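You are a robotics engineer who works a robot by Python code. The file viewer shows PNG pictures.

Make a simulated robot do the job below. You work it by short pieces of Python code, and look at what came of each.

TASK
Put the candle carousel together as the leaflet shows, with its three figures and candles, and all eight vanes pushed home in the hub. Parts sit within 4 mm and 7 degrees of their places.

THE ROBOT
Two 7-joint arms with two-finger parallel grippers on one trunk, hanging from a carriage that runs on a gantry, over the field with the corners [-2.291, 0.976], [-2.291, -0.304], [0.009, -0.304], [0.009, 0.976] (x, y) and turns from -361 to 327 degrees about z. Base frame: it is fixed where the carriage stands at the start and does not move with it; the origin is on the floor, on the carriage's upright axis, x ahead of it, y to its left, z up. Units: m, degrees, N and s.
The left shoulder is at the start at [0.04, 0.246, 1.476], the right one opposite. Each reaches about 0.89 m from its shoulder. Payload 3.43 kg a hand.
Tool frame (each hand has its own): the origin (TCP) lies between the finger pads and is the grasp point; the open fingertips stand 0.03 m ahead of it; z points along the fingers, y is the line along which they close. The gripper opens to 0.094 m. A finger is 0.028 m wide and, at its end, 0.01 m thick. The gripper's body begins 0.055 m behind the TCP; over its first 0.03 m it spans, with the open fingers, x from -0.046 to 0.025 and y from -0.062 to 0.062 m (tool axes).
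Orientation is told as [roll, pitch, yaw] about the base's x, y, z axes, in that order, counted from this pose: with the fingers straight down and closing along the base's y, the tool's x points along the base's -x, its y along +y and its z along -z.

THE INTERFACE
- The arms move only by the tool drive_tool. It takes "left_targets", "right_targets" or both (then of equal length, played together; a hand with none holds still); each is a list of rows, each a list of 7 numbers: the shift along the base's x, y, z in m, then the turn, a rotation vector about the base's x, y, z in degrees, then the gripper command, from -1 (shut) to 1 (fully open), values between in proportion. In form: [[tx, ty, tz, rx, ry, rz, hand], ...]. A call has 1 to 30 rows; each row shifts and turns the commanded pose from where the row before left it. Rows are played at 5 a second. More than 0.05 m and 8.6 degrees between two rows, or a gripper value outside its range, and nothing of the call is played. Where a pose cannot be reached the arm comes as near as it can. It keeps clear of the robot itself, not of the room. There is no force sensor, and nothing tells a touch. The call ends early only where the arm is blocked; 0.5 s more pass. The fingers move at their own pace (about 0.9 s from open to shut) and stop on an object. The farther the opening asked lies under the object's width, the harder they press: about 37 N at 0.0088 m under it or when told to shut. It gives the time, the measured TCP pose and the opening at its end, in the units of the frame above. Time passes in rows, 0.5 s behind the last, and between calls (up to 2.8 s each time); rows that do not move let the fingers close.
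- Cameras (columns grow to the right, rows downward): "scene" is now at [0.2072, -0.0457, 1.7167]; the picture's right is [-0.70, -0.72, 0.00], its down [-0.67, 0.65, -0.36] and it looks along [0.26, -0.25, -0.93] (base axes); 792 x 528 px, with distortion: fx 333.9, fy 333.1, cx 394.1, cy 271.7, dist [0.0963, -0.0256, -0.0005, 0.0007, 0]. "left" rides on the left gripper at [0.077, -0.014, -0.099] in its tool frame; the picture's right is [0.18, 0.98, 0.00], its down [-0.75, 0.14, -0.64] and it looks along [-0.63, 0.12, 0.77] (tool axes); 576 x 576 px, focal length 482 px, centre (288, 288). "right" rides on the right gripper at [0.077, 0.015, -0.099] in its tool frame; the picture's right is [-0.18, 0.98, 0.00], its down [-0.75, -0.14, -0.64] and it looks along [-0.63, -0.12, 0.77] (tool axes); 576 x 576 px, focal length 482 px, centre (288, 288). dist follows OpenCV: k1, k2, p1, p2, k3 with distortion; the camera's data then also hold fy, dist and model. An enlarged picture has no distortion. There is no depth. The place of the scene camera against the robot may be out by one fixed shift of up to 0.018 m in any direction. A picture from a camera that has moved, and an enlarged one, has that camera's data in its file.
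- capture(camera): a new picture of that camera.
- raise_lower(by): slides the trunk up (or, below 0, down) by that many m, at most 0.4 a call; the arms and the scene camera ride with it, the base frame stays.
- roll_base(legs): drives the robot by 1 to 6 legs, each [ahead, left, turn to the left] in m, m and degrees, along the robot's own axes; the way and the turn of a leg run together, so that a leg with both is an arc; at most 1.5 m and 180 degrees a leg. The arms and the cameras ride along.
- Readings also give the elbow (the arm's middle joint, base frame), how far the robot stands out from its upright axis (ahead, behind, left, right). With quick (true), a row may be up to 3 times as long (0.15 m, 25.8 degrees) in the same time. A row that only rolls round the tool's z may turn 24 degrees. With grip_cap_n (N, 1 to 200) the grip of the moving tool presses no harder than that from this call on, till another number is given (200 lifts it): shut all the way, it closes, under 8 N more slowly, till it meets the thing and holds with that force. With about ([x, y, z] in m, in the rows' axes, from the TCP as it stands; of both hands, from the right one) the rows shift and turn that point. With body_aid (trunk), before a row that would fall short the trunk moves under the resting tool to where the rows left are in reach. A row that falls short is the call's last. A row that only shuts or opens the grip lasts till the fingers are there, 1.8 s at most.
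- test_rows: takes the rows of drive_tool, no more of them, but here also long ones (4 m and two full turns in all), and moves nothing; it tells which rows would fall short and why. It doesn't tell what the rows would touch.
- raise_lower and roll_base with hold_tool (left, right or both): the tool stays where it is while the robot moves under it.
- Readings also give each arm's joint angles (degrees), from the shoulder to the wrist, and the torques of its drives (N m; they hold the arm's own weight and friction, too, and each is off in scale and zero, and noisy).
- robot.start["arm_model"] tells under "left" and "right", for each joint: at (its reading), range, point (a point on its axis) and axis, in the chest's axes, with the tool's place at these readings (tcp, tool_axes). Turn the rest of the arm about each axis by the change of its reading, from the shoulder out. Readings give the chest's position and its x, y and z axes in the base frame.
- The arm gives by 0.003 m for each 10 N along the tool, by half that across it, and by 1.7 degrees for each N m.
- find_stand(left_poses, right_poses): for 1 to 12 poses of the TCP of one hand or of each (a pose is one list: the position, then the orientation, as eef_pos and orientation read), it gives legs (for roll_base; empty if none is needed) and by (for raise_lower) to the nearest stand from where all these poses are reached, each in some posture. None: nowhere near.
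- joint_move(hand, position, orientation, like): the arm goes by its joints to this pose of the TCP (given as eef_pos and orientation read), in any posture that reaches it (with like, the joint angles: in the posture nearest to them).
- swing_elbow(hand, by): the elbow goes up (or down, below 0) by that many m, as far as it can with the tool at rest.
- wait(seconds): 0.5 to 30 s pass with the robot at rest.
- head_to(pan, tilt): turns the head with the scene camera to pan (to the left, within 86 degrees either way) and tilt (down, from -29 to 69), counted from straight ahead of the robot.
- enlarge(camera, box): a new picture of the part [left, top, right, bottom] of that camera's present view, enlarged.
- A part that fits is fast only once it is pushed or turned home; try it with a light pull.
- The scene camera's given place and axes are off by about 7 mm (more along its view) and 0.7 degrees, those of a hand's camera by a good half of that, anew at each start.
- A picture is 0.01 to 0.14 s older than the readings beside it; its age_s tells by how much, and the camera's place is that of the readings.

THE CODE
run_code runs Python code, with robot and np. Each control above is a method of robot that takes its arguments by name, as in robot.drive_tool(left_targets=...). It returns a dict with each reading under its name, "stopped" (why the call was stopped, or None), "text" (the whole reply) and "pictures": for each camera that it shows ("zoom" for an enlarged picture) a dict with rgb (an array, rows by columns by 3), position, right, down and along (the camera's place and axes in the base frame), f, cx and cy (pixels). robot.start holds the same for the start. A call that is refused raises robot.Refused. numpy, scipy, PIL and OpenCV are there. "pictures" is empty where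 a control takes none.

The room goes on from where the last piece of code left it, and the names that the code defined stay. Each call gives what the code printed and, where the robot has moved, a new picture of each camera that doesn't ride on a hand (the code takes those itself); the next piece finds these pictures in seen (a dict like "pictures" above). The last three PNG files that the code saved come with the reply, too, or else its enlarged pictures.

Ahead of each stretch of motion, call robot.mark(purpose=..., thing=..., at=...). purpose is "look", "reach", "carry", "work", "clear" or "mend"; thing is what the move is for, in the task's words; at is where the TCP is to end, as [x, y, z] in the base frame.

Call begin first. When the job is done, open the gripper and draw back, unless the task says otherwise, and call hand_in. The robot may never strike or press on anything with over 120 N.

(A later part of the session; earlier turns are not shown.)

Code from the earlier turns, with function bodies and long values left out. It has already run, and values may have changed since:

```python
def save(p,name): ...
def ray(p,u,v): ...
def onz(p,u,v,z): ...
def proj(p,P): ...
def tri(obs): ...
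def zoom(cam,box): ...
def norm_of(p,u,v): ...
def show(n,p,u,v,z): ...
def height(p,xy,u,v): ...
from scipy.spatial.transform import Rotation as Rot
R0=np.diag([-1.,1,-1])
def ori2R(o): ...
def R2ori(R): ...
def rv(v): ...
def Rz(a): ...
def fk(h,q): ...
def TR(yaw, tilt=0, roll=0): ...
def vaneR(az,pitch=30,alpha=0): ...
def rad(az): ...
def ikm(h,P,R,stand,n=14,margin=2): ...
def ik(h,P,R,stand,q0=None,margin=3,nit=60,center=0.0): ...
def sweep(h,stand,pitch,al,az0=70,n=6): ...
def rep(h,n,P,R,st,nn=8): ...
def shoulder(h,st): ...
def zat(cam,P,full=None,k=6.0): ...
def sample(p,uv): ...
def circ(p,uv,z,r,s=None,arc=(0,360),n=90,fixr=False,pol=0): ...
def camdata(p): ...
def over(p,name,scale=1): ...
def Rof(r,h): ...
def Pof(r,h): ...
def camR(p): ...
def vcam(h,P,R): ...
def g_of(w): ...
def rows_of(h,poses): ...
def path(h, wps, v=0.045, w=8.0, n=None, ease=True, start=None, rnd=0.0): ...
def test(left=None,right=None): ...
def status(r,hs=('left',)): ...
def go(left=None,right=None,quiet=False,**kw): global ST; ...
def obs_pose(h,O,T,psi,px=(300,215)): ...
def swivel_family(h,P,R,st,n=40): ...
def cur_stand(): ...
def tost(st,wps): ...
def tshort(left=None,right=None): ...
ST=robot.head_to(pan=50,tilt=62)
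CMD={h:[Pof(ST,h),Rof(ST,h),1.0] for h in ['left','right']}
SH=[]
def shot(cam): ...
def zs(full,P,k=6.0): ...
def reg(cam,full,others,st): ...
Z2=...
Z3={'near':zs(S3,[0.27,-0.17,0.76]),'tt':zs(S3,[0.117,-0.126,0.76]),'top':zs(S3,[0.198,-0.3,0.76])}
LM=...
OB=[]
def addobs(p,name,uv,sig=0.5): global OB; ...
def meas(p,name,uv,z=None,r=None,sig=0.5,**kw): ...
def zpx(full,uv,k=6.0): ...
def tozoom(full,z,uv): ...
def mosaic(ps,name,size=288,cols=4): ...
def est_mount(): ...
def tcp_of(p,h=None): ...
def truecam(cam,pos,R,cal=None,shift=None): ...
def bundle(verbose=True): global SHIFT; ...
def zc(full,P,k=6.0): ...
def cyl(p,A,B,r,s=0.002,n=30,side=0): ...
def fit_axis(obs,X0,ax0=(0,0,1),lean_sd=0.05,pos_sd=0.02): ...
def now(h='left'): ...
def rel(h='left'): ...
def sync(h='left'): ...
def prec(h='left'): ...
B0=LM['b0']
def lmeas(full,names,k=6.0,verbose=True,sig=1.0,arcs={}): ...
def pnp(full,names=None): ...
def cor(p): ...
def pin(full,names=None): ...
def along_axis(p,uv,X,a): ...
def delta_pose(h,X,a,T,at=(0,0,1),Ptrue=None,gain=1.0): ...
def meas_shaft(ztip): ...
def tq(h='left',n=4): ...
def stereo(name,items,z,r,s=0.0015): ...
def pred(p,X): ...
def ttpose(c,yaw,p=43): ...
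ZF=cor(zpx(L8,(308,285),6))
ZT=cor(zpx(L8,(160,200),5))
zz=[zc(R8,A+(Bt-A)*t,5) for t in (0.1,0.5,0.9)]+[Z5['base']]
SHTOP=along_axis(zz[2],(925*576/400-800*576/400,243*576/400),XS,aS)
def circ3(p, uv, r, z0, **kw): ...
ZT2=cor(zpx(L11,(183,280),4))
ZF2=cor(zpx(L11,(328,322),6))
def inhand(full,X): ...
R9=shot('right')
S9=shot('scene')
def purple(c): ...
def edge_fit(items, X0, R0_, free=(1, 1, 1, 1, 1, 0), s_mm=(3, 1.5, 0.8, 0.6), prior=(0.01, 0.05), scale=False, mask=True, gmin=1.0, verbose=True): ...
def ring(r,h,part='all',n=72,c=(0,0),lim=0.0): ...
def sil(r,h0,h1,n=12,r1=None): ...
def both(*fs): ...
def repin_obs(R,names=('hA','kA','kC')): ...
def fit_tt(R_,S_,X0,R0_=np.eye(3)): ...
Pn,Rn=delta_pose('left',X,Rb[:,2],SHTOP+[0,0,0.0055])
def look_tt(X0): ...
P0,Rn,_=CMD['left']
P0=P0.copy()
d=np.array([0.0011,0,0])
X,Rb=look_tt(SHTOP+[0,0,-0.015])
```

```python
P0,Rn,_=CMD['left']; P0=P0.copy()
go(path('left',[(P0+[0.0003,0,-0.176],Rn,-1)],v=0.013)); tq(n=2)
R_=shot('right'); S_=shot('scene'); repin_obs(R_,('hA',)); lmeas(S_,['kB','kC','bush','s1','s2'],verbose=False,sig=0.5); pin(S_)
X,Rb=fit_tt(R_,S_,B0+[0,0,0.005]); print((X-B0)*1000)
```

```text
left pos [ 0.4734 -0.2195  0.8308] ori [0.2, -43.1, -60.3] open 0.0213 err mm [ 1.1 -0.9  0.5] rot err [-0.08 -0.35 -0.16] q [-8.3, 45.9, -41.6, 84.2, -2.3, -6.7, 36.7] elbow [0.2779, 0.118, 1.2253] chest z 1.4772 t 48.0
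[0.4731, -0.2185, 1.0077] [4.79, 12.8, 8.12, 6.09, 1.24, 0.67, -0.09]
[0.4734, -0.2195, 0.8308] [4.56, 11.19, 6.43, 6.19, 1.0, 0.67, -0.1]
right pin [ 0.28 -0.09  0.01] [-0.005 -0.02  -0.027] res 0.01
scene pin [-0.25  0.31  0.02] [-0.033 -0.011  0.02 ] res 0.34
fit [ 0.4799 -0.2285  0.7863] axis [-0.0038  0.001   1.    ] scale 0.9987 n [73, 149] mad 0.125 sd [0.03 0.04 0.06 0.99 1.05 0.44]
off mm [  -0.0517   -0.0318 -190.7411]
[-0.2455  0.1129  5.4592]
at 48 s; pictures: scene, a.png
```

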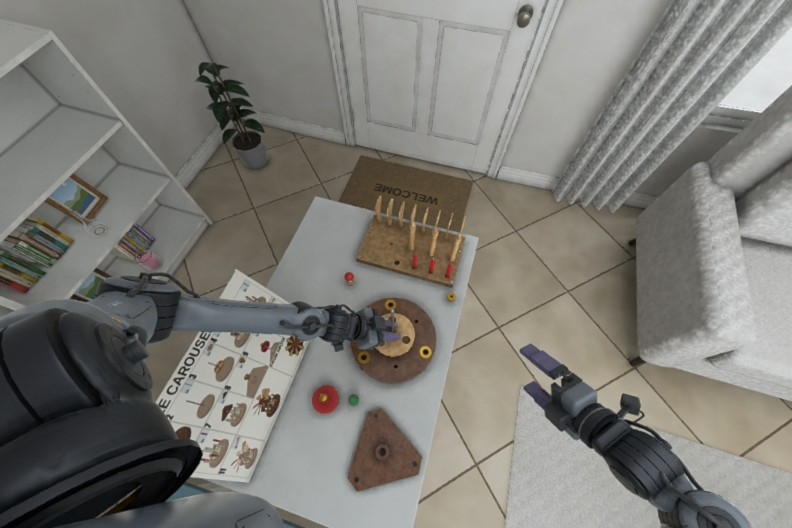

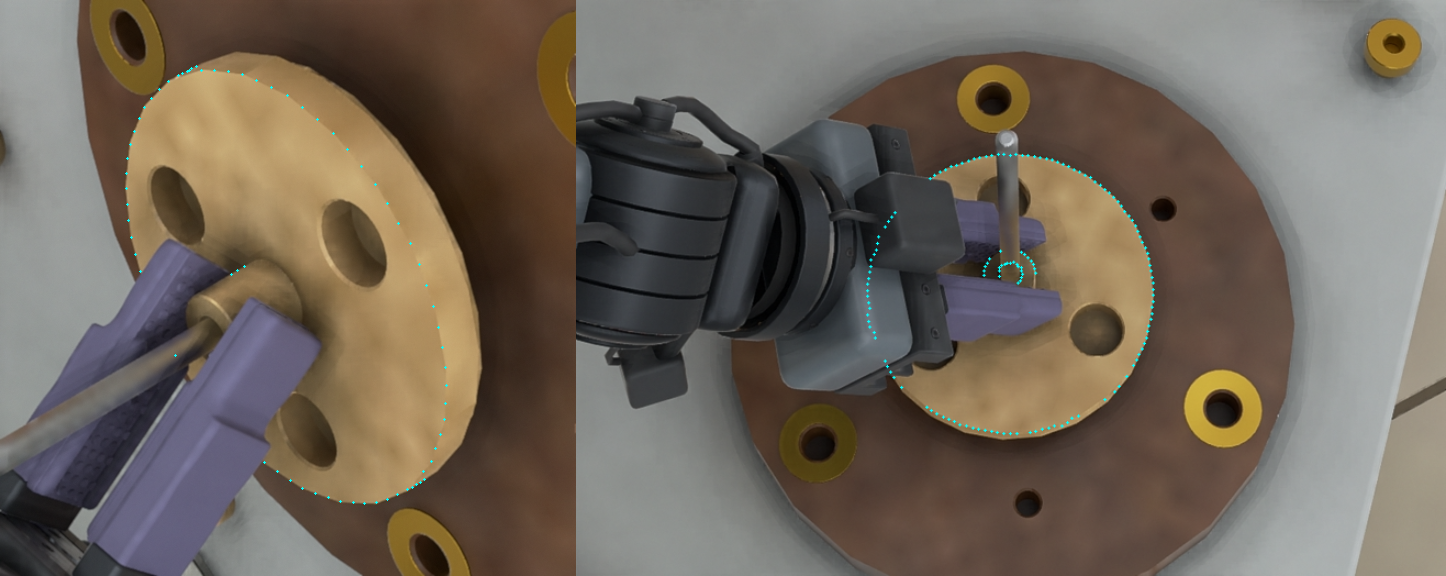

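```python
OBSFIX=SH[R9['_shot']]['fix'].copy()
P0,Rn,_=CMD['left']; P0=P0.copy()
go([(P0+[0,0,-z],Rn,-1) for z in (0.003,0.005,0.006)]); tq(n=2)
def obs():
    R_=shot('right'); SH[R_['_shot']]['fix']=OBSFIX.copy(); return R_
def scn(names=('kB','kC','bush','s1','s2')):
    S_=shot('scene'); lmeas(S_,list(names),verbose=False,sig=0.5); pin(S_); return S_
X,Rb=fit_tt(obs(),scn(),B0+[0,0,0.001]); print((X-B0)*1000)
```

```text
left pos [ 0.4737 -0.218   0.8277] ori [0.1, -43.0, -60.1] open 0.0213 err mm [1.4 0.6 3.4] rot err [-0.03 -0.24 -0.03] q [-8.0, 45.4, -41.7, 83.2, -2.4, -6.2, 36.5] elbow [0.2758, 0.1126, 1.2236] chest z 1.4774 t 48.7
[0.4734, -0.2195, 0.8308] [4.56, 11.19, 6.43, 6.19, 1.0, 0.67, -0.1]
[0.4737, -0.218, 0.8277] [2.48, 10.79, 5.38, 2.51, 0.63, -0.3, -0.16]
scene pin [-0.31  0.26  0.09] [-0.027 -0.003  0.011] res 0.32
fit [ 0.4801 -0.2282  0.7828] axis [-0.0001  0.0023  1.    ] scale 0.9994 n [76, 157] mad 0.141 sd [0.03 0.04 0.06 1.11 1.17 0.48]
off mm [   0.1808    0.2231 -194.1884]
[-0.013   0.3679  2.0119]
at 49 s; pictures: scene, a.png
```

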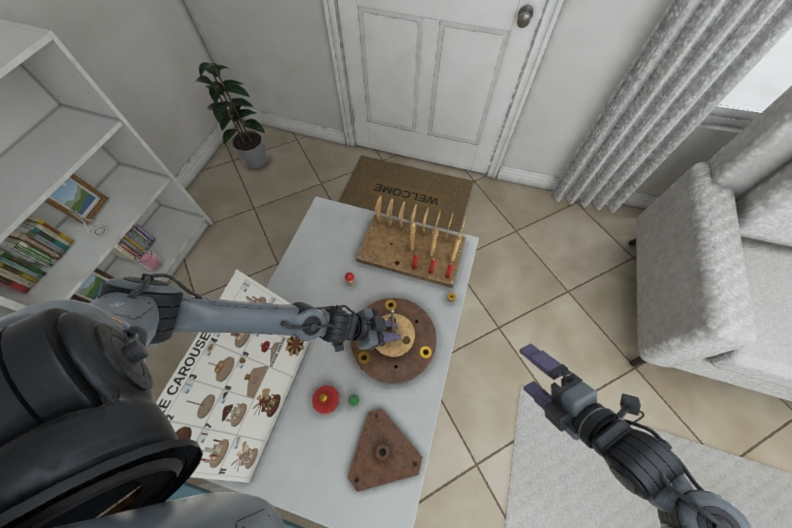

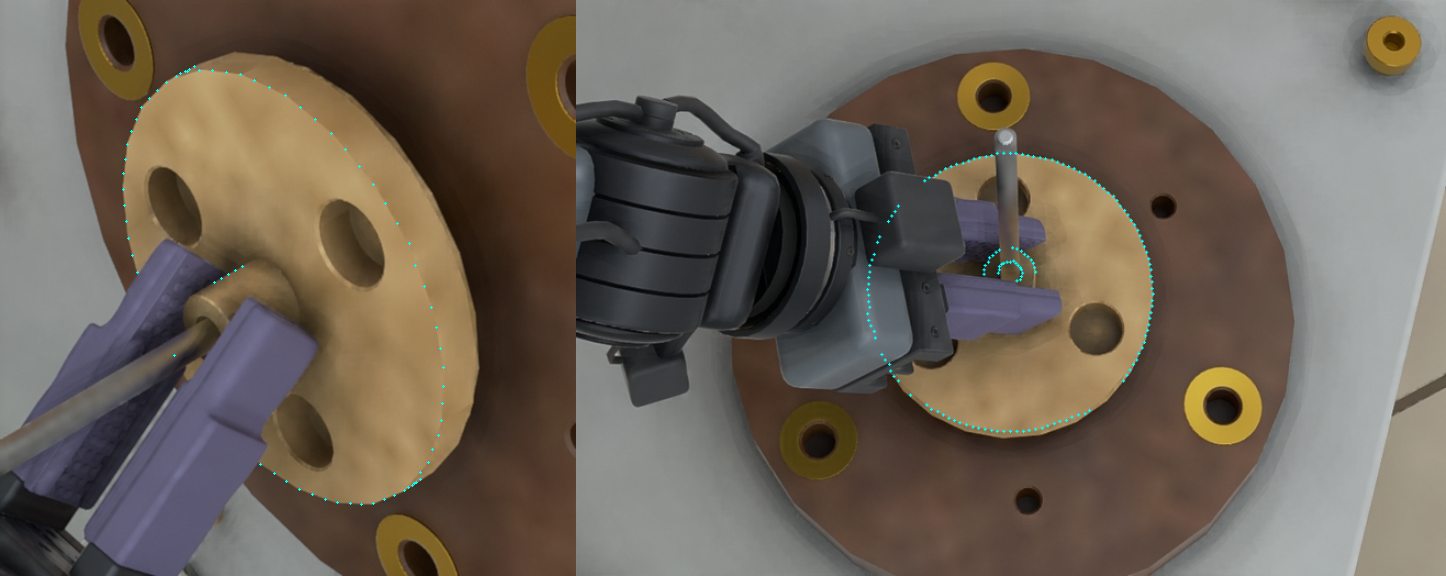

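```python
ZTAB=0.738
Ro=obs(); Sc=scn()
FIG={}
for n,g,views in [('mush',[0.617,-0.039,ZTAB],[ZF,ZF2]),('snow',[0.463,-0.032,ZTAB],[ZF,ZF2]),('tree',[0.2872,-0.1774,ZTAB],[ZT,ZT2])]:
    items=[(cor(v),sil(0.0105,0.003,0.017)) for v in views]
    if n=='mush': items+=[(zc(Ro,np.array(g)+[0,0,0.03]),sil(0.0105,0.003,0.017)),(zc(Sc,g),ring(0.016,0.046))]
    if n=='snow': items+=[(cor(Z2['fig']),ring(0.011,0.063)),(cor(zz[1]),sil(0.0105,0.003,0.017))]
    if n=='tree': items+=[(cor(Z3['near']),ring(0.015,0.02))]
    X,_=edge_fit(items,g,np.eye(3),free=(1,1,0,0,0,0),s_mm=(3,1.5,1)); FIG[n]=X
    if n=='mush': mosaic([i[0] for i in items],'a.png',400)
def prof(p,X,pts):
    for nm,uv in pts:
        Y=along_axis(p,uv,X,np.array([0,0,1.])); d=ray(p,*uv); rr=np.linalg.norm(np.cross(d,Y-p['position'])); print('  ',nm,'h %.1f r %.1f'%((Y[2]-ZTAB)*1000,rr*1000))
zf_=cor(ZF)
prof(zf_,FIG['snow'],[('plug bot',(342,78)),('plug top',(329,187)),('ballL',(301,250)),('ballR',(464,258)),('scarf',(315,322)),('head',(309,365)),('brim',(297,411)),('hat top',(354,481))])
prof(zf_,FIG['mush'],[('plug top',(161,285)),('capL',(125,381)),('capR',(262,398)),('top',(194,474))])
prof(cor(ZT2),FIG['tree'],[('plug bot',(388,72)),('cone1',(396,196)),('cone2',(363,303)),('cone3',(323,403)),('tip',(243,526))])
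```

```text
scene pin [-0.3   0.25  0.04] [-0.029 -0.004  0.015] res 0.31
fit [ 0.6193 -0.0401  0.738 ] axis [0. 0. 1.] scale 1.0000 n [24, 22, 24, 72] mad 0.277 sd [0.05 0.05]
fit [ 0.463  -0.0327  0.738 ] axis [0. 0. 1.] scale 1.0000 n [24, 16, 72, 24] mad 0.166 sd [0.04 0.04]
fit [ 0.2876 -0.1773  0.738 ] axis [0. 0. 1.] scale 1.0000 n [19, 11, 71] mad 0.113 sd [0.04 0.03]
   plug bot h 3.3 r 10.5
   plug top h 22.4 r 10.2
   ballL h 33.8 r 13.5
   ballR h 31.6 r 14.0
   scarf h 45.7 r 9.6
   head h 53.1 r 9.6
   brim h 61.1 r 10.6
   hat top h 71.5 r 0.4
   plug top h 21.7 r 10.9
   capL h 44.2 r 15.9
   capR h 43.8 r 14.8
   top h 62.5 r 2.1
   plug bot h 3.1 r 11.3
   cone1 h 22.2 r 15.3
   cone2 h 39.5 r 12.9
   cone3 h 55.5 r 9.2
   tip h 75.4 r 0.4
at 49 s; pictures: a.png
```

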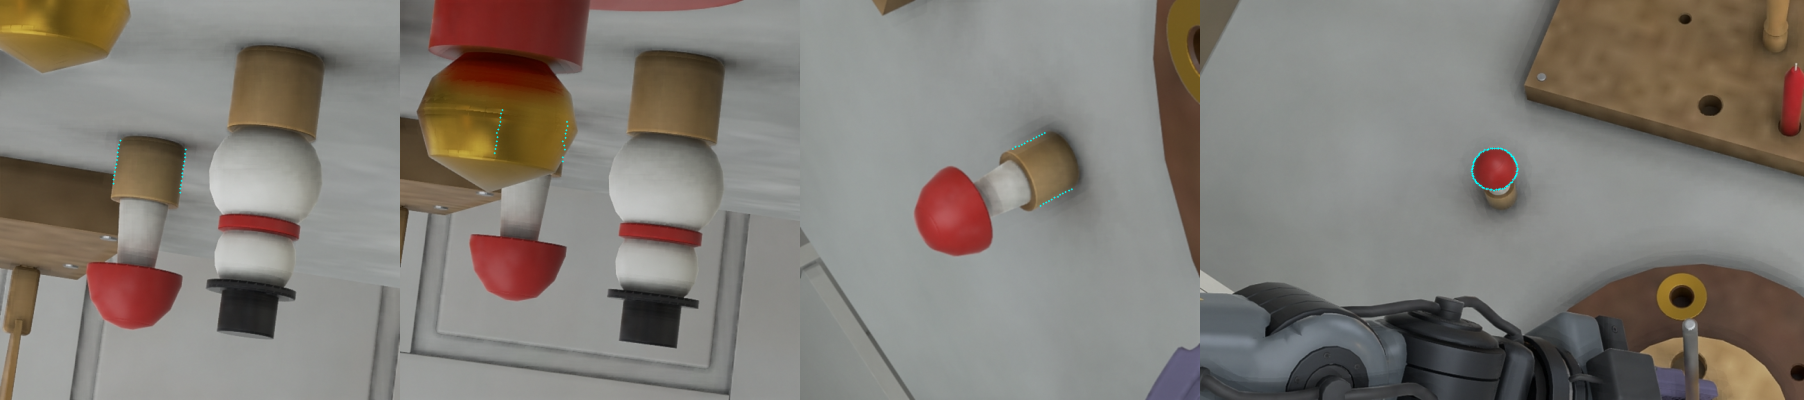

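```python
ZTT=0.7952
def hole(az): return np.array([B0[0],B0[1],ZTT])+rad(az)*0.0411
HC={'mush':0.044,'snow':0.0325,'tree':0.022}; GP={'mush':[0.002,0,0.022],'snow':[0.002,0,0.022],'tree':[0.004,0,0.0248]}
def figpose(n,foot,yaw,tilt=18):
    R=TR(yaw,tilt); return np.array(foot)+[0,0,HC[n]]-R@GP[n],R
P0,R0n,_=CMD['left']; up=np.array([0,0,1.])
W=[(P0+rad(120)*0.04+up*0.045,R0n,0)]
a=figpose('mush',FIG['mush'],-110); b=figpose('mush',hole(22),-158); c=figpose('tree',FIG['tree'],-60); d=figpose('tree',hole(142),-38); e=figpose('snow',FIG['snow'],30); f=figpose('snow',hole(262),82)
W+=[(a[0]+up*0.07,a[1],0),(*a,0),(a[0]+up*0.08,a[1],0),(b[0]+up*0.02,b[1],0),(*b,0),(b[0]+rad(22)*0.04+up*0.08,b[1],0),((0.48,-0.10,0.92),TR(-100,18),0),(c[0]+up*0.1,c[1],0),(*c,0),(c[0]+up*0.08,c[1],0),(*d,0),(d[0]+rad(142)*0.04+up*0.08,d[1],0),(e[0]+up*0.08,e[1],0),(*e,0),(e[0]+up*0.12,e[1],0),((0.36,-0.2,0.92),TR(40,18),0),(f[0]+rad(240)*0.04+up*0.03,f[1],0),(*f,0)]
print(tshort(W))
```

```text
every row is in reach
at 49 s; pictures: scene
```

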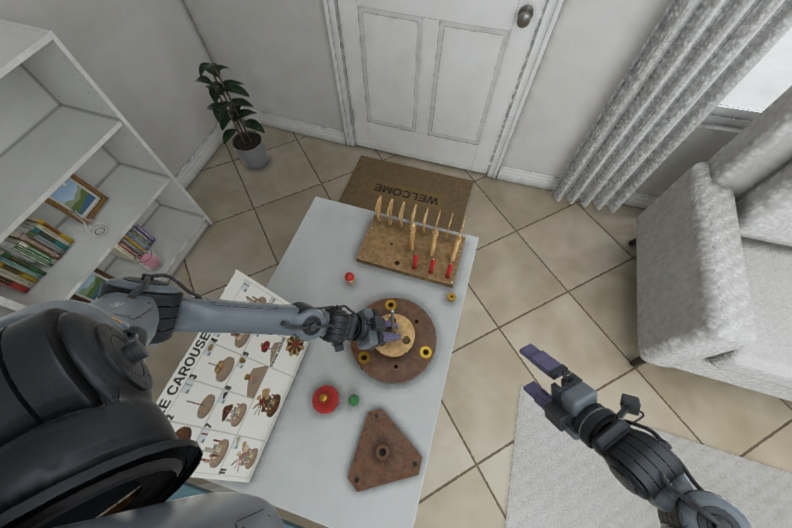

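```python
def boxpts(x,y,z,n=(4,6,4)): return np.array([[a,b,c] for a in np.linspace(*x,n[0]) for b in np.linspace(*y,n[1]) for c in np.linspace(*z,n[2])])
def handpts(w,h='left'):
    L=[]
    for s in (-1,1):
        L+=[('finger',boxpts((-.014,.014),(s*w/2,s*(w/2+.01)),(.005,.03),(5,2,6)),0),('finger',boxpts((-.015,.015),(s*w/2,s*(w/2+.019)),(-.055,.005),(5,3,10)),0)]
    L+=[('body',boxpts((-.025,.025),(-.062,.062),(-.108,-.055),(7,16,7)),0),('box',boxpts((-.046,-.025),(-.02,.02),(-.095,-.055),(4,6,6)),0)]
    L+=[('wrist',np.array([[0,0,-.12],[0,0,-.14]]),0.042),('wrist6',np.array([[0,0,-.19]]),0.062),('cam',np.array([[.087,-.017 if h=='left' else .017,-.105]]),0.029),('rod',np.array([[.06,0,-.12],[.045,0,-.13]]),0.015)]
    return L
OBST={'shaft':(B0[0],B0[1],0.004,0.977),'base':(B0[0],B0[1],0.127,0.766),'tt':(B0[0],B0[1],0.062,ZTT),'boss':(B0[0],B0[1],0.011,0.818),'mush':(*FIG['mush'][:2],0.016,0.801),'snow':(*FIG['snow'][:2],0.014,0.81),'tree':(*FIG['tree'][:2],0.015,0.814),
'hub':(0.268,-0.1044,0.036,0.76),'knob':(0.268,-0.1044,0.011,0.792),'top':(0.1972,-0.2893,0.098,0.749),'topboss':(0.1972,-0.2893,0.017,0.765),'bush':(0.6578,-0.3624,0.013,0.765)}
for i,y in enumerate([-0.194,-0.263,-0.333]): OBST['p%d'%i]=(0.7905,y,0.011,0.903)
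for i,y in enumerate([-0.223,-0.278,-0.333]): OBST['c%d'%i]=(0.7245,y,0.007,0.848)
for i in range(8):
    for j,dx in enumerate((-.018,0,.018)): OBST['v%d_%d'%(i,j)]=(0.865+dx,-0.054-0.04*i,0.005,0.888)
def clearance(poses,skip=(),held=None,h='left',top=4,sub=2):
    best={}; prev=CMD[h]; PS=[]
    for p in poses:
        for t in np.linspace(0,1,sub+1)[1:]: PS.append((prev[0]+(np.array(p[0])-prev[0])*t,Rot.from_rotvec(Rot.from_matrix(p[1]@prev[1].T).as_rotvec()*t).as_matrix()@prev[1],p[2]))
        prev=p
    for i,(P,R,g) in enumerate(PS):
        w=(g+1)/2*0.094 if g>-1 else (held or {}).get('w',0.01)
        for nm,Q,r in handpts(w,h)+((held or {}).get('pts',[])):
            Q=P+Q@R.T; D={'table':(Q[:,2]-ZTAB).min()}
            dl=np.stack([np.maximum(np.maximum(0.04-Q[:,0],Q[:,0]-0.465),0),np.maximum(-((Q[:,1]-0.0)*0.877-(Q[:,2]-0.74)*0.48),0),np.maximum(Q[:,2]-1.015,0)],1); D['leaflet']=np.linalg.norm(dl,axis=1).min()
            D['rack']=np.linalg.norm(np.maximum(np.maximum(np.array([0.70,-0.36,0.7])-Q,Q-np.array([0.88,-0.03,0.7605])),0),axis=1).min()
            for k,o in OBST.items():
                if any(k==s or k.startswith(s+'_') for s in skip): continue
                dz=np.maximum(Q[:,2]-o[3],0) if len(o)==4 else np.maximum(np.maximum(Q[:,2]-o[3],o[4]-Q[:,2]),0)
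                D[k]=np.hypot(np.maximum(np.hypot(Q[:,0]-o[0],Q[:,1]-o[1])-o[2],0),dz).min()
            for k,d in D.items():
                if k not in skip and d-r<best.get(k,(9,))[0]: best[k]=(d-r,nm,i//sub)
    return '; '.join(f'{k} {v[0]*1000:.0f} ({v[1]}, row {v[2]})' for k,v in sorted(best.items(),key=lambda kv:kv[1][0])[:top])
def resync(h='left'):
    P,R=now(h); CMD[h][0]=(P+Pof(ST,h))/2; CMD[h][1]=Rot.from_matrix([R,Rof(ST,h)]).mean().as_matrix()
P0=CMD['left'][0].copy(); g4=g_of(0.04); g6=g_of(0.06)
p1=[(P0+up*0.002,R0n,g4),(P0+rad(120)*0.006+up*0.009,R0n,g4),(P0+rad(120)*0.022+up*0.027,R0n,g4)]
p2=path('left',[(P0+rad(115)*0.05+up*0.065,R0n,g6),((0.56,-0.085,0.895),TR(-95,26),g6),(a[0]+up*0.065,a[1],g6),(a[0]+up*0.035,a[1],g6)],start=p1[-1],v=0.035)
p2=[(P,R,g6) for P,R,g in p2]
print(clearance(p1+p2,top=6),tshort(p1+p2),len(p2))
```

```text
tt 0 (finger, row 0); boss 7 (finger, row 1); shaft 12 (box, row 0); mush 16 (finger, row 13); base 28 (finger, row 0); table 56 (finger, row 0) every row is in reach 11
at 49 s; pictures: scene
```

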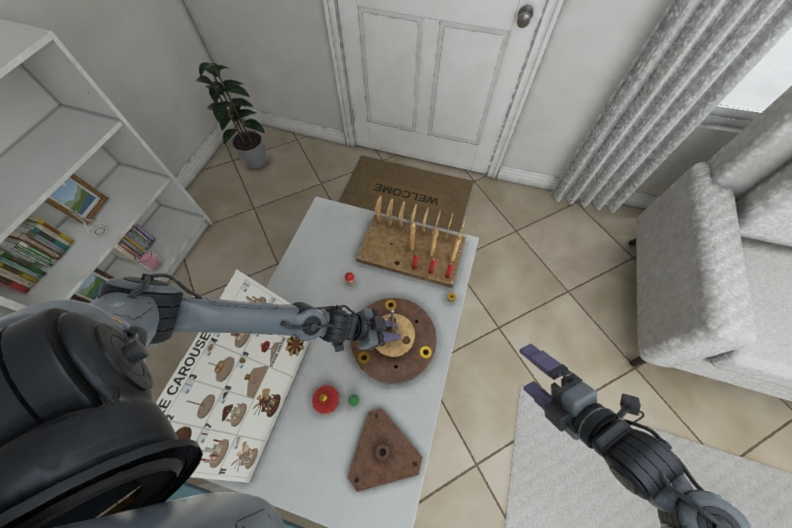

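```python
robot.mark(purpose='clear',thing='turntable',at=[float(x) for x in p1[-1][0]])
go([(P0,R0n,g4)]+p1[1:],quiet=True)
robot.mark(purpose='reach',thing='mushroom figure',at=[float(x) for x in a[0]])
go(p2); prec()
L=shot('left'); Sc=scn(); Ro=obs()
def fit_fig(n,pics,X0,R0_=np.eye(3),free=(1,1,0,0,0,0),k=5,name='a.png',s_mm=(3,1.5,0.8),hs=(0.003,0.017)):
    mdl={'mush':both(sil(0.0105,*hs),sil(0.0078,0.024,0.034,8,r1=0.0072),ring(0.0155,0.044,'near',n=36)),'snow':both(sil(0.0105,*hs),sil(0.0072,0.065,0.070,4),sil(0.0137,0.0315,0.0335,3)),'tree':both(sil(0.0105,*hs),ring(0.015,0.022,'near',n=36),sil(0.008,0.058,0.073,8,r1=0.0013))}[n]
    items=[(zc(p,np.array(X0)+R0_@[0,0,0.03],k if p['_cam']!='left' else 3),mdl) for p in pics]
    X,R=edge_fit(items,X0,R0_,free=free,s_mm=s_mm); mosaic([i[0] for i in items],name,480); return X,R
X,_=fit_fig('mush',[L],FIG['mush'],free=(1,1,0,0,0,0)); print(X-FIG['mush']); save(zc(Sc,B0),'b.png')
```

```text
left pos [ 0.6214 -0.0377  0.8387] ori [0.1, -18.0, -110.3] open 0.0605 err mm [ 0.4 -2.2  0.2] rot err [-0.03 -0.09 -0.27] q [38.4, 44.2, -69.4, 24.9, -55.1, 19.1, -14.4] elbow [0.4262, 0.0026, 1.277] chest z 1.4754 t 53.2
left TCP [ 0.6231 -0.036   0.8389] err mm [ 2.19 -0.55  0.38] deg [-0.12 -0.17 -0.32]
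scene pin [-0.07  0.54  0.03] [-0.043  0.    -0.01 ] res 0.32
fit [ 0.6195 -0.0395  0.738 ] axis [0. 0. 1.] scale 1.0000 n [44] mad 0.124 sd [0.05 0.07]
[0.0002 0.0005 0.    ]
at 53 s; pictures: scene, a.png, b.png
```

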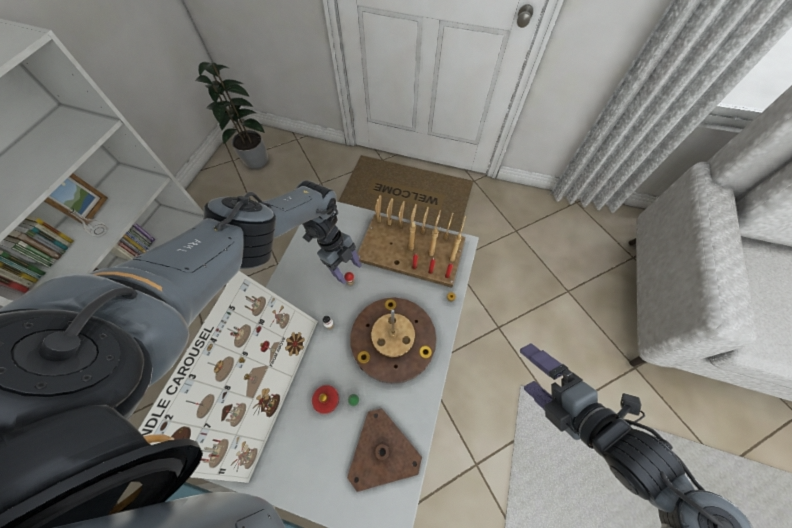

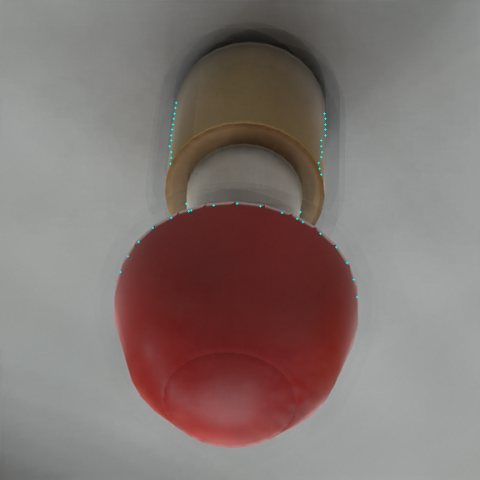

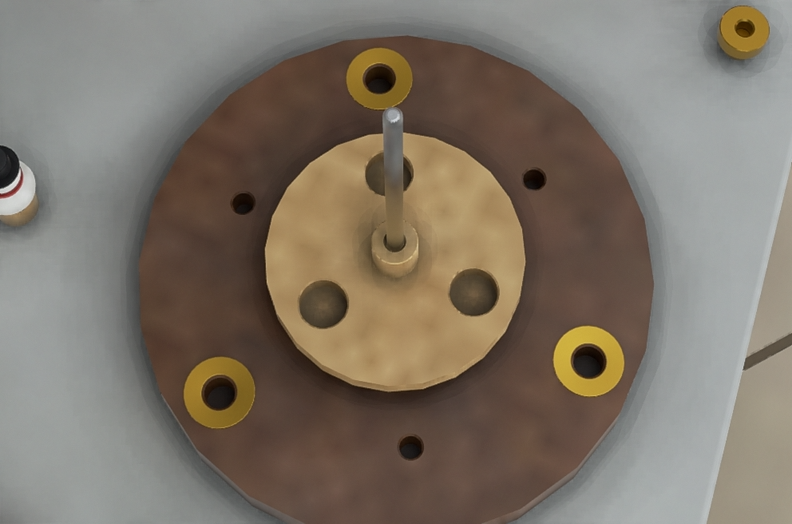

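```python
def tt_holes(Sc,Ro,azs=(22,142,262),yaw0=0.0):
    fs=[ring(0.0117,0,'all',n=48,c=tuple(rad(az)[:2]*0.0411)) for az in azs]; c0=np.array([B0[0],B0[1],ZTT])
    items=[(zc(Sc,c0),both(*fs,ring(0.0616,0,'far',n=72))),(zc(Ro,c0,4),both(*fs,ring(0.0616,0,'far',n=72)))]
    X,R=edge_fit(items,c0,Rz(yaw0),free=(1,1,1,0,0,1),s_mm=(2,1,0.6)); yaw=R2ori(R@R0)[2]; print('tt yaw',yaw,(X-c0)*1000); mosaic([i[0] for i in items],'b.png',480); return X,yaw
TC,TY=tt_holes(Sc,Ro)
P,R=tcp_of(L); a=figpose('mush',X,-110); d_=a[0]-P; print(d_)
P0=CMD['left'][0].copy()
go([(P0+d_*[min(1,2*f),min(1,2*f),f],a[1],g6) for f in (0.2,0.45,0.7,0.9,1.0)]+[(P0+d_,a[1],-1)],grip_cap_n=9); prec()
L=shot('left'); save(L,'a.png')
```

```text
fit [ 0.4796 -0.2287  0.7952] axis [0. 0. 1.] scale 1.0000 n [179, 174] mad 0.128 sd [0.03 0.03 0.04 0.63]
tt yaw -0.22429024675007866 [-0.4892 -0.1004 -0.0358]
[-0.002   0.0011 -0.0354]
left pos [ 0.6202 -0.0349  0.8047] ori [0.0, -17.9, -110.4] open 0.0294 err mm [ 1.3 -0.5  1.5] rot err [ 0.09 -0.03 -0.4 ] q [41.0, 35.3, -103.5, 12.8, -33.2, 43.0, 9.3] elbow [0.4159, -0.0399, 1.2479] chest z 1.4754 t 57.0
left TCP [ 0.6232 -0.0343  0.8051] err mm [4.23 0.12 1.94] deg [-0.1  -0.08 -0.36]
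at 57 s; pictures: scene, b.png, a.png
```

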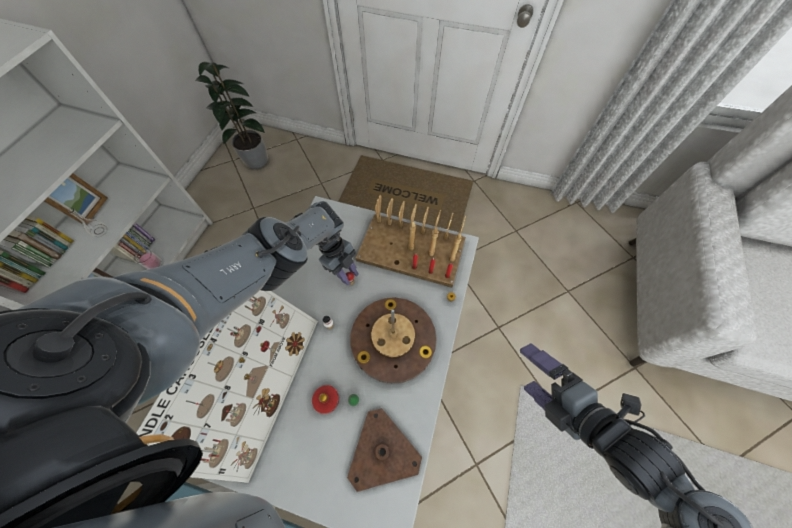

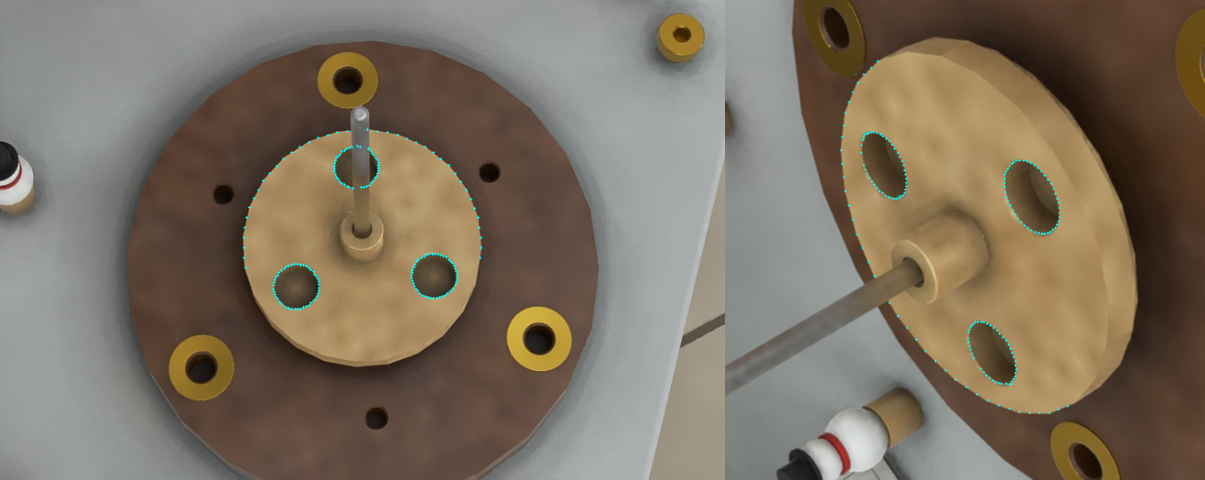

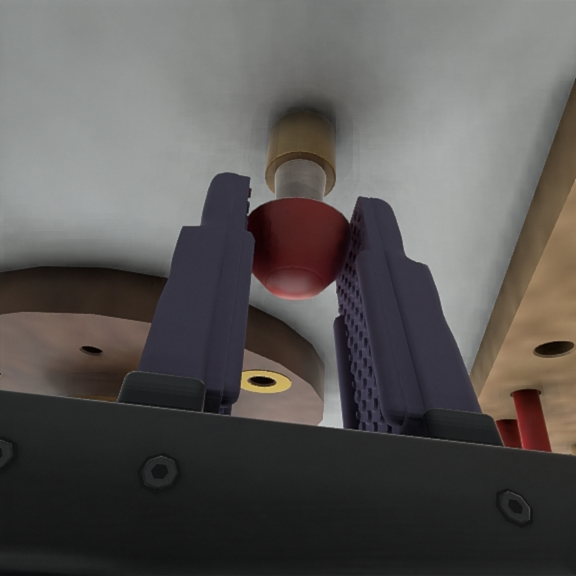

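```python
def hole(az): return TC+rad(az+TY)*0.0411
resync(); Pg,Rg=CMD['left'][0].copy(),CMD['left'][1]
HELD=dict(p=Rg.T@(FIG['mush']-Pg),a=Rg.T@up); print(HELD)
Rh=TR(-158,18); Ph=hole(22)+up*0.012-Rh@HELD['p']
robot.mark(purpose='carry',thing='mushroom figure',at=[float(x) for x in Ph-up*0.023])
p=path('left',[(Pg+up*0.03,Rg,-1),(Pg+[-0.015,-0.04,0.08],TR(-122,18),-1),(Ph+rad(40)*0.03+up*0.015,TR(-153,18),-1)],v=0.035,ease=False)
p+=path('left',[(Ph,Rh,-1)],start=p[-1],n=3)
print(clearance(p,skip=('mush',),held=dict(w=0.03)),tshort(p),len(p))
go(p); L=shot('left'); Ro=obs(); Sc=shot('scene')
mosaic([cor(L),zc(Ro,hole(22)+up*0.03,4),zc(Sc,hole(22))],'a.png',480)
```

```text
{'p': array([ 0.015 , -0.0004,  0.0655]), 'a': array([-0.3087,  0.0009, -0.9511])}
shaft 16 (box, row 9); boss 36 (finger, row 9); tt 46 (finger, row 9); table 50 (finger, row 0) every row is in reach 10
left pos [ 0.5226 -0.2116  0.8724] ori [0.1, -17.9, -158.1] open 0.0295 err mm [-0.9 -0.  -1.7] rot err [-0.05 -0.13 -0.07] q [50.5, 44.2, -90.7, 64.3, -57.6, 4.5, -19.4] elbow [0.4527, -0.0144, 1.3066] chest z 1.4764 t 59.6
at 60 s; pictures: scene, a.png
```

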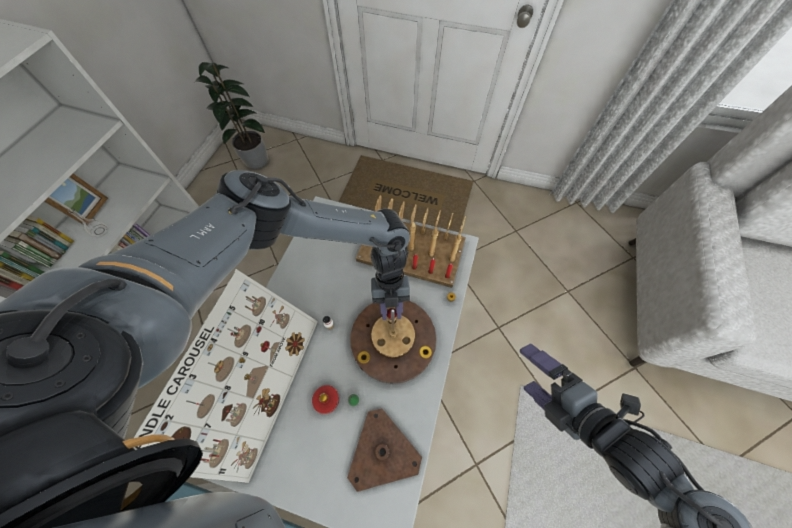

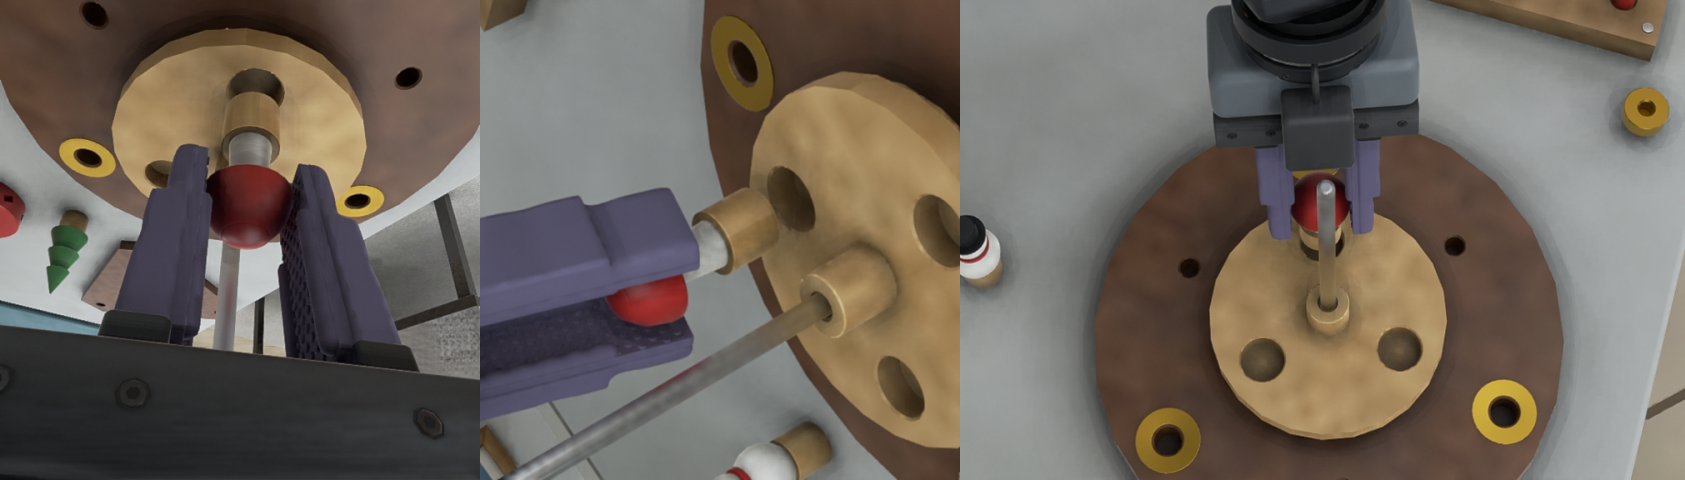

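```python
def visible(f,X,margin=14):
    u,v=proj(f,X)[0]; H,W=f['rgb'].shape[:2]
    if (np.array(X)-f['position'])@f['along']<0.03 or not(margin<u<W-margin and margin<v<H-margin): return False
    if f['_cam']=='left' and v>385+u*0.11-margin: return False
    if f['_cam']=='right' and v>402-u*0.125-margin: return False
    return not purple(f['rgb'][int(v)-2:int(v)+3,int(u)-2:int(u)+3].astype(float)).any()
RFIT={'hA':.0054,'hB':.0054,'hC':.0054,'kA':.0171,'kB':.0171,'kC':.0171,'bush':.013,'s1':.0032,'s2':.0032,'s3':.0032,'s4':.0032,'empty':.0086}
def autopin(full,names=None,verbose=True):
    global OB
    f=cor(full); used=[]; sc=full['_cam']=='scene'
    OB=[o for o in OB if o[0]!=full['_shot']]
    for n in names or LMS:
        if not visible(f,LM[n]): continue
        z=zc(full,LM[n]); c=circ(z,proj(z,LM[n])[0],LM[n][2],RFIT[n],s=0.0025 if n[0]!='s' else 0.002)
        if c['mad']<(0.2 if sc else 0.09) and abs(c['r']-RFIT[n])<(0.0004 if n[0]!='s' else 0.0003) and np.linalg.norm(c['X']-LM[n])<0.004: addobs(z,n,c['uv'],0.5 if sc else 1); used.append(n)
    if used:
        x,r=pnp(full); SH[full['_shot']]['fix']=x
        if verbose: print(full['_cam'],'pin',used,np.round(x[:3]*1000,2),np.round(np.degrees(x[3:]),3),'res',np.round(np.abs(r).max(),2))
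    else: print(full['_cam'],'NO PIN')
    return full
LMS=['hA','hB','hC','kA','kB','kC','bush','s1','s2','s3','s4']
autopin(L)
P,R=tcp_of(L); X0=P+R@HELD['p']; print((X0-hole(22))*1000)
X,Rb=fit_fig('mush',[L,Ro],X0,free=(1,1,1,1,1,0)); print('off',(X-hole(22))*1000)
```

```text
left pin ['hC', 'kB', 'kC'] [ 1.06 -0.42 -0.16] [ 0.08  -0.027  0.116] res 0.17
[-0.67    2.1495 11.3639]
fit [ 0.5187 -0.2115  0.8061] axis [-0.0087 -0.0186  0.9998] scale 1.0000 n [50, 38] mad 0.116 sd [0.12 0.09 0.06 2.69 2.87]
off [ 0.9158  1.9032 10.9242]
at 60 s; pictures: a.png
```

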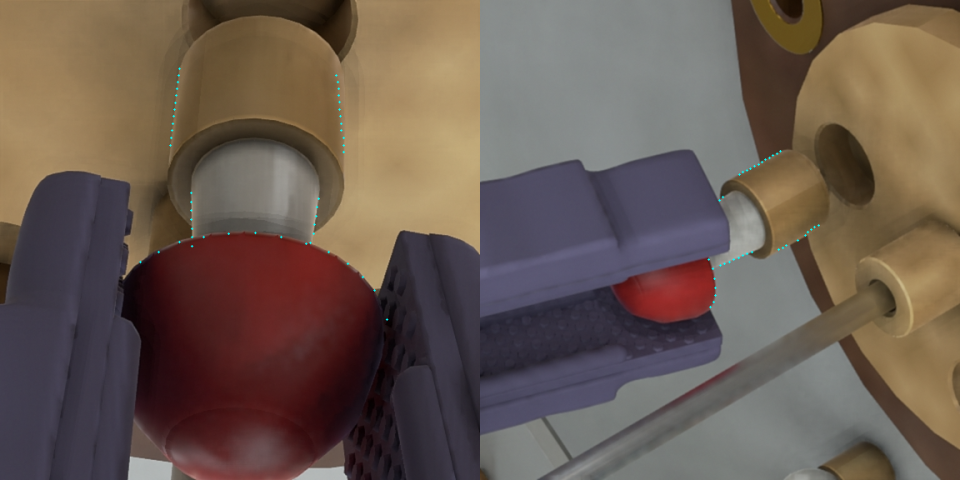

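```python
def approach(X,a,T,n=2,gain=1.0,h='left',at=(0,0,1)):
    Pn,Rn=delta_pose(h,X,a,T,at=at,gain=gain); P0=CMD[h][0].copy()
    fs={1:(1.0,),2:(0.6,1.0),3:(0.35,0.72,1.0)}[n]
    return [(P0+(Pn-P0)*[min(1,f*1.5),min(1,f*1.5),f],Rn,CMD[h][2]) for f in fs]
go(approach(X,Rb[:,2],hole(22)+up*0.0025,gain=0.8))
L=autopin(shot('left')); Ro=obs()
X,Rb=fit_fig('mush',[L,Ro],hole(22)+up*0.0025,free=(1,1,1,1,1,0)); print('off',(X-hole(22))*1000)
```

```text
left pos [ 0.5229 -0.2128  0.8637] ori [0.6, -18.5, -158.3] open 0.0295 err mm [-0.2 -0.3 -1.9] rot err [ 0.14 -0.15 -0.11] q [49.9, 42.9, -90.9, 61.9, -56.8, 5.7, -20.6] elbow [0.4508, -0.0212, 1.3024] chest z 1.4764 t 60.5
left pin ['hC', 'kC'] [ 0.33  0.7  -0.05] [ 0.02  -0.006 -0.019] res 0.03
fit [ 0.5185 -0.2139  0.7976] axis [-0.0089 -0.0059  0.9999] scale 1.0000 n [52, 40] mad 0.158 sd [0.14 0.12 0.06 2.87 3.01]
off [ 0.7478 -0.4476  2.4793]
at 60 s; pictures: scene, a.png
```

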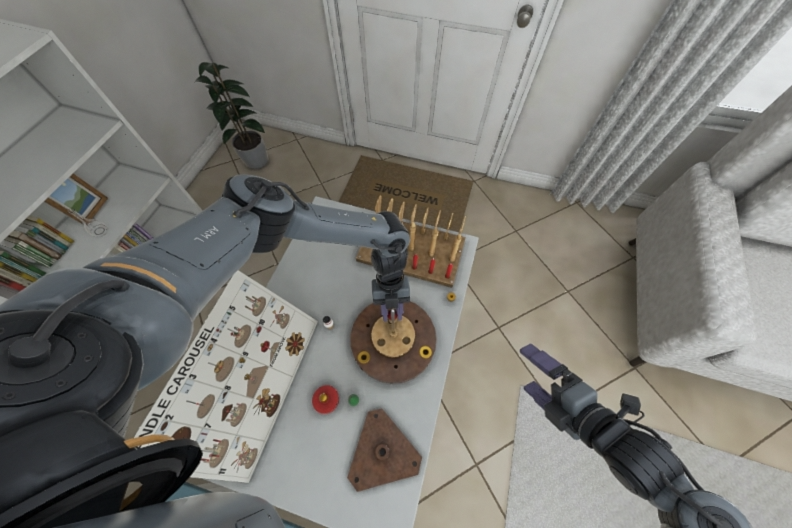

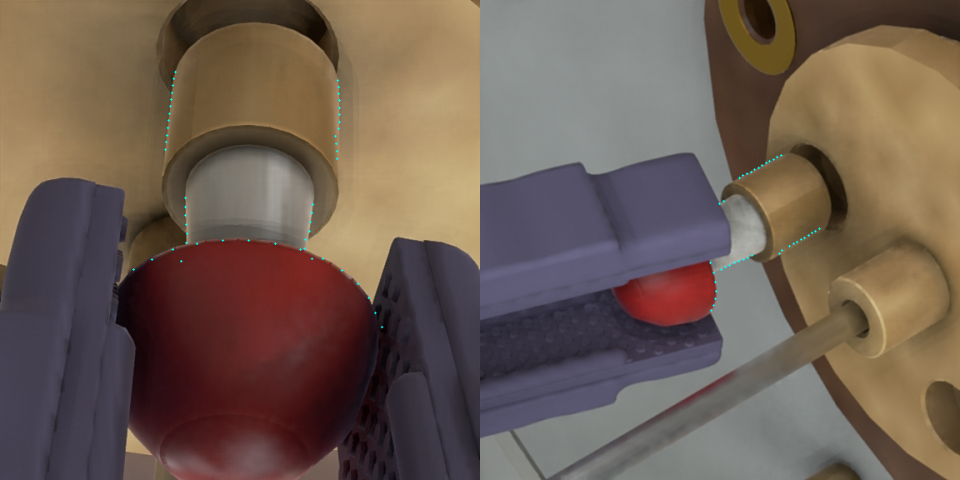

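```python
def sink(dxy,zs,h='left'):
    P0,Rn,g=CMD[h]; return [(P0+[dxy[0],dxy[1],-z],Rn,g) for z in zs]
go(sink((-0.0006,0.0004),(0.002,0.005,0.009,0.0125,0.014))); tq(n=2)
L=autopin(shot('left')); Ro=obs()
X,Rb=fit_fig('mush',[L,Ro],hole(22)-up*0.011,free=(1,1,1,1,1,0),hs=(0.013,0.02)); print('off',(X-hole(22))*1000)
```

```text
left pos [ 0.5199 -0.2125  0.8508] ori [0.6, -18.5, -158.3] open 0.0295 err mm [-2.6 -0.4 -0.8] rot err [ 0.14 -0.15 -0.11] q [48.9, 41.2, -91.4, 58.8, -55.6, 6.5, -21.8] elbow [0.4464, -0.0285, 1.2951] chest z 1.4764 t 61.8
[0.5229, -0.2128, 0.8637] [14.47, 7.45, 7.29, 1.05, -0.11, 0.47, -0.11]
[0.5199, -0.2125, 0.8508] [14.42, 7.29, 6.91, 1.04, -0.11, 0.46, -0.11]
left pin ['hC'] [ 0.19 -1.21 -0.22] [-0.028 -0.012  0.021] res 0.03
fit [ 0.5177 -0.2128  0.7842] axis [-0.0298 -0.0227  0.9993] scale 1.0000 n [50, 41] mad 0.130 sd [0.14 0.12 0.06 2.93 3.25]
off [ -0.0874   0.6121 -11.0008]
at 62 s; pictures: scene, a.png
```

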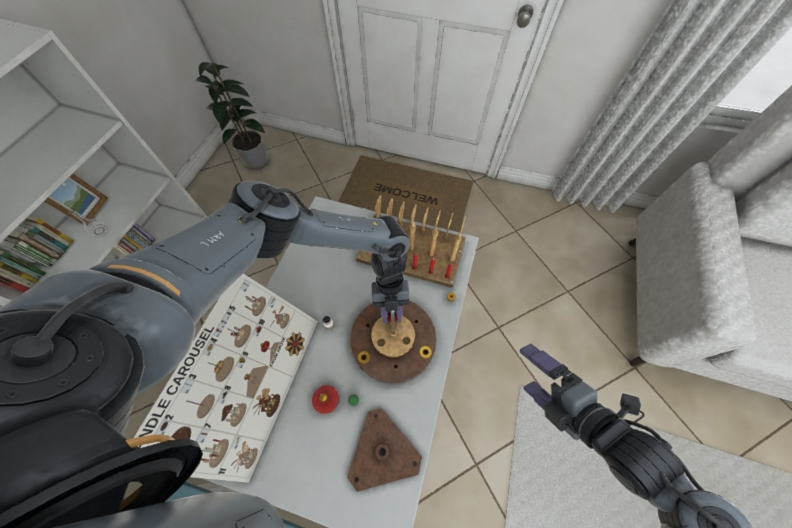

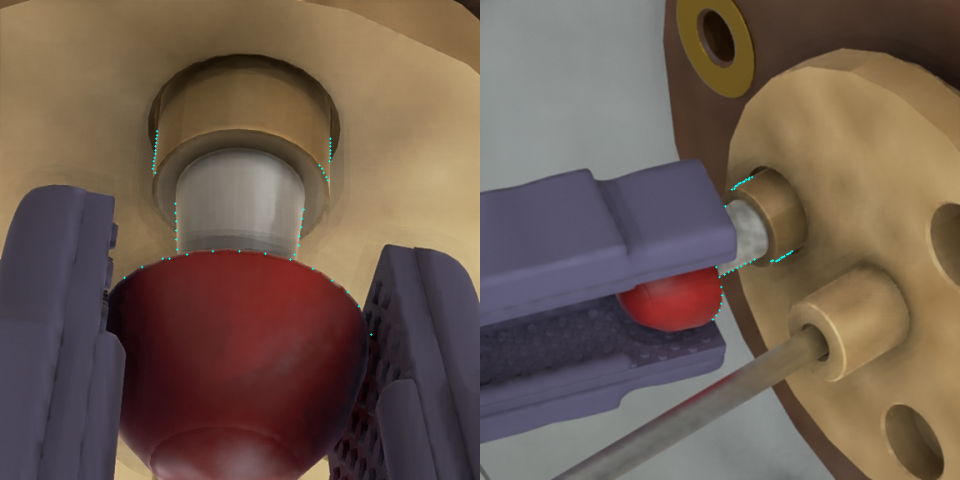

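```python
OBST['mush']=(*hole(22)[:2],0.016,0.846)
def release(w,dz=0.0015,out=None,rise=0.04,name=''):
    P0,Rn,g=CMD['left']; P1=P0-up*dz; gw=g_of(w); rows=([(P1,Rn,g)] if dz else [])+[(P1,Rn,gw)]
    o=-Rn[:,2] if out is None else np.array(out)
    rows+=[(P1+o*rise*f,Rn,gw) for f in (0.15,0.5,1.0)]
    return rows
p1=release(0.048,out=up*0.95+rad(22)*0.3,rise=0.05)
c=figpose('tree',FIG['tree'],-55); g5=g_of(0.056)
p2=path('left',[((0.535,-0.135,0.92),TR(-130,18),g5),((0.44,-0.115,0.92),TR(-90,18),g5),(c[0]+up*0.10+[0.02,0.01,0],TR(-60,18),g5),(c[0]+up*0.062,c[1],g5)],start=p1[-1],v=0.04); p2=[(P,R,g5) for P,R,g in p2]
print(clearance(p1+p2,top=6,held=dict(w=0.03)),tshort(p1+p2),len(p2))
```

```text
mush 0 (finger, row 0); tree 12 (finger, row 19); shaft 16 (box, row 0); boss 18 (finger, row 0); tt 22 (finger, row 1); base 51 (finger, row 1) every row is in reach 15
at 62 s; pictures: scene
```

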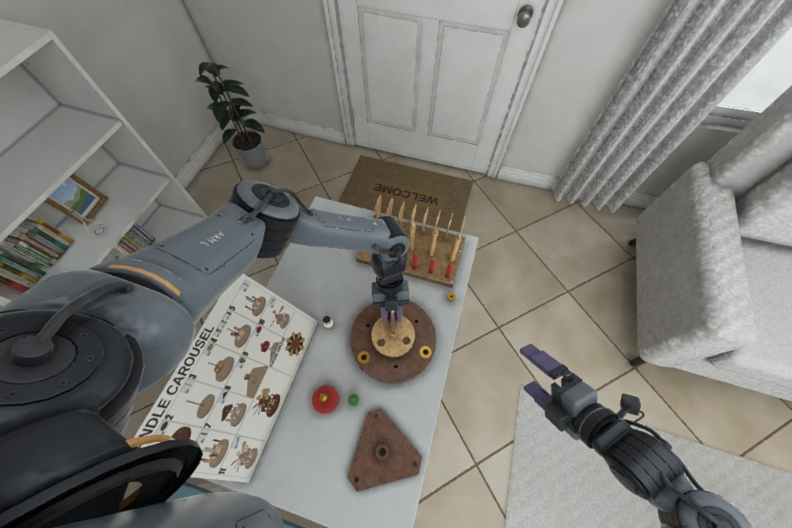

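```python
robot.mark(purpose='clear',thing='mushroom figure',at=[float(x) for x in p1[-1][0]])
go(p1,quiet=True)
robot.mark(purpose='reach',thing='tree figure',at=[float(x) for x in c[0]])
go(p2)
L=shot('left'); Sc=autopin(shot('scene')); Ro=obs()
X,Rb=fit_fig('mush',[Ro,Sc],hole(22)-up*0.0115,free=(1,1,1,1,1,0),hs=(0.013,0.02),name='b.png'); print('mush off',(X-hole(22))*1000)
TC,TY=tt_holes(Sc,Ro,azs=(142,262),yaw0=TY)
X,_=fit_fig('tree',[L],FIG['tree']); print(X-FIG['tree'])
c=figpose('tree',X,-55); print(clearance([(*c,g5)],skip=('tree',)))
```

```text
left pos [ 0.2832 -0.1756  0.8457] ori [-0.1, -17.8, -54.9] open 0.0563 err mm [-2.2 -1.5 -1.1] rot err [0.11 0.19 0.07] q [7.0, 57.5, -85.7, 108.5, 7.6, -43.7, 60.2] elbow [0.3316, 0.1288, 1.2677] chest z 1.4761 t 67.0
scene pin ['hA', 'hB', 'hC', 'kA', 'kB', 'kC', 'bush', 's1', 's2', 's3', 's4'] [-0.03  0.65 -0.24] [-0.042  0.002 -0.006] res 0.44
fit [ 0.5177 -0.212   0.7831] axis [-0.0061 -0.0401  0.9992] scale 1.0000 n [58, 52] mad 0.229 sd [0.15 0.14 0.14 4.84 3.85]
mush off [ -0.0576   1.4771 -12.1012]
fit [ 0.4795 -0.2287  0.795 ] axis [0. 0. 1.] scale 1.0000 n [135, 134] mad 0.131 sd [0.03 0.03 0.05 0.92]
tt yaw -0.2573740328984727 [-0.6355 -0.1396 -0.163 ]
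fit [ 0.2871 -0.1778  0.738 ] axis [0. 0. 1.] scale 1.0000 n [46] mad 0.144 sd [0.06 0.06]
[-0.0005 -0.0005  0.    ]
top 10 (finger, row 0); table 14 (finger, row 0); hub 23 (finger, row 0); base 35 (finger, row 0)
at 67 s; pictures: scene, b.png, a.png
```

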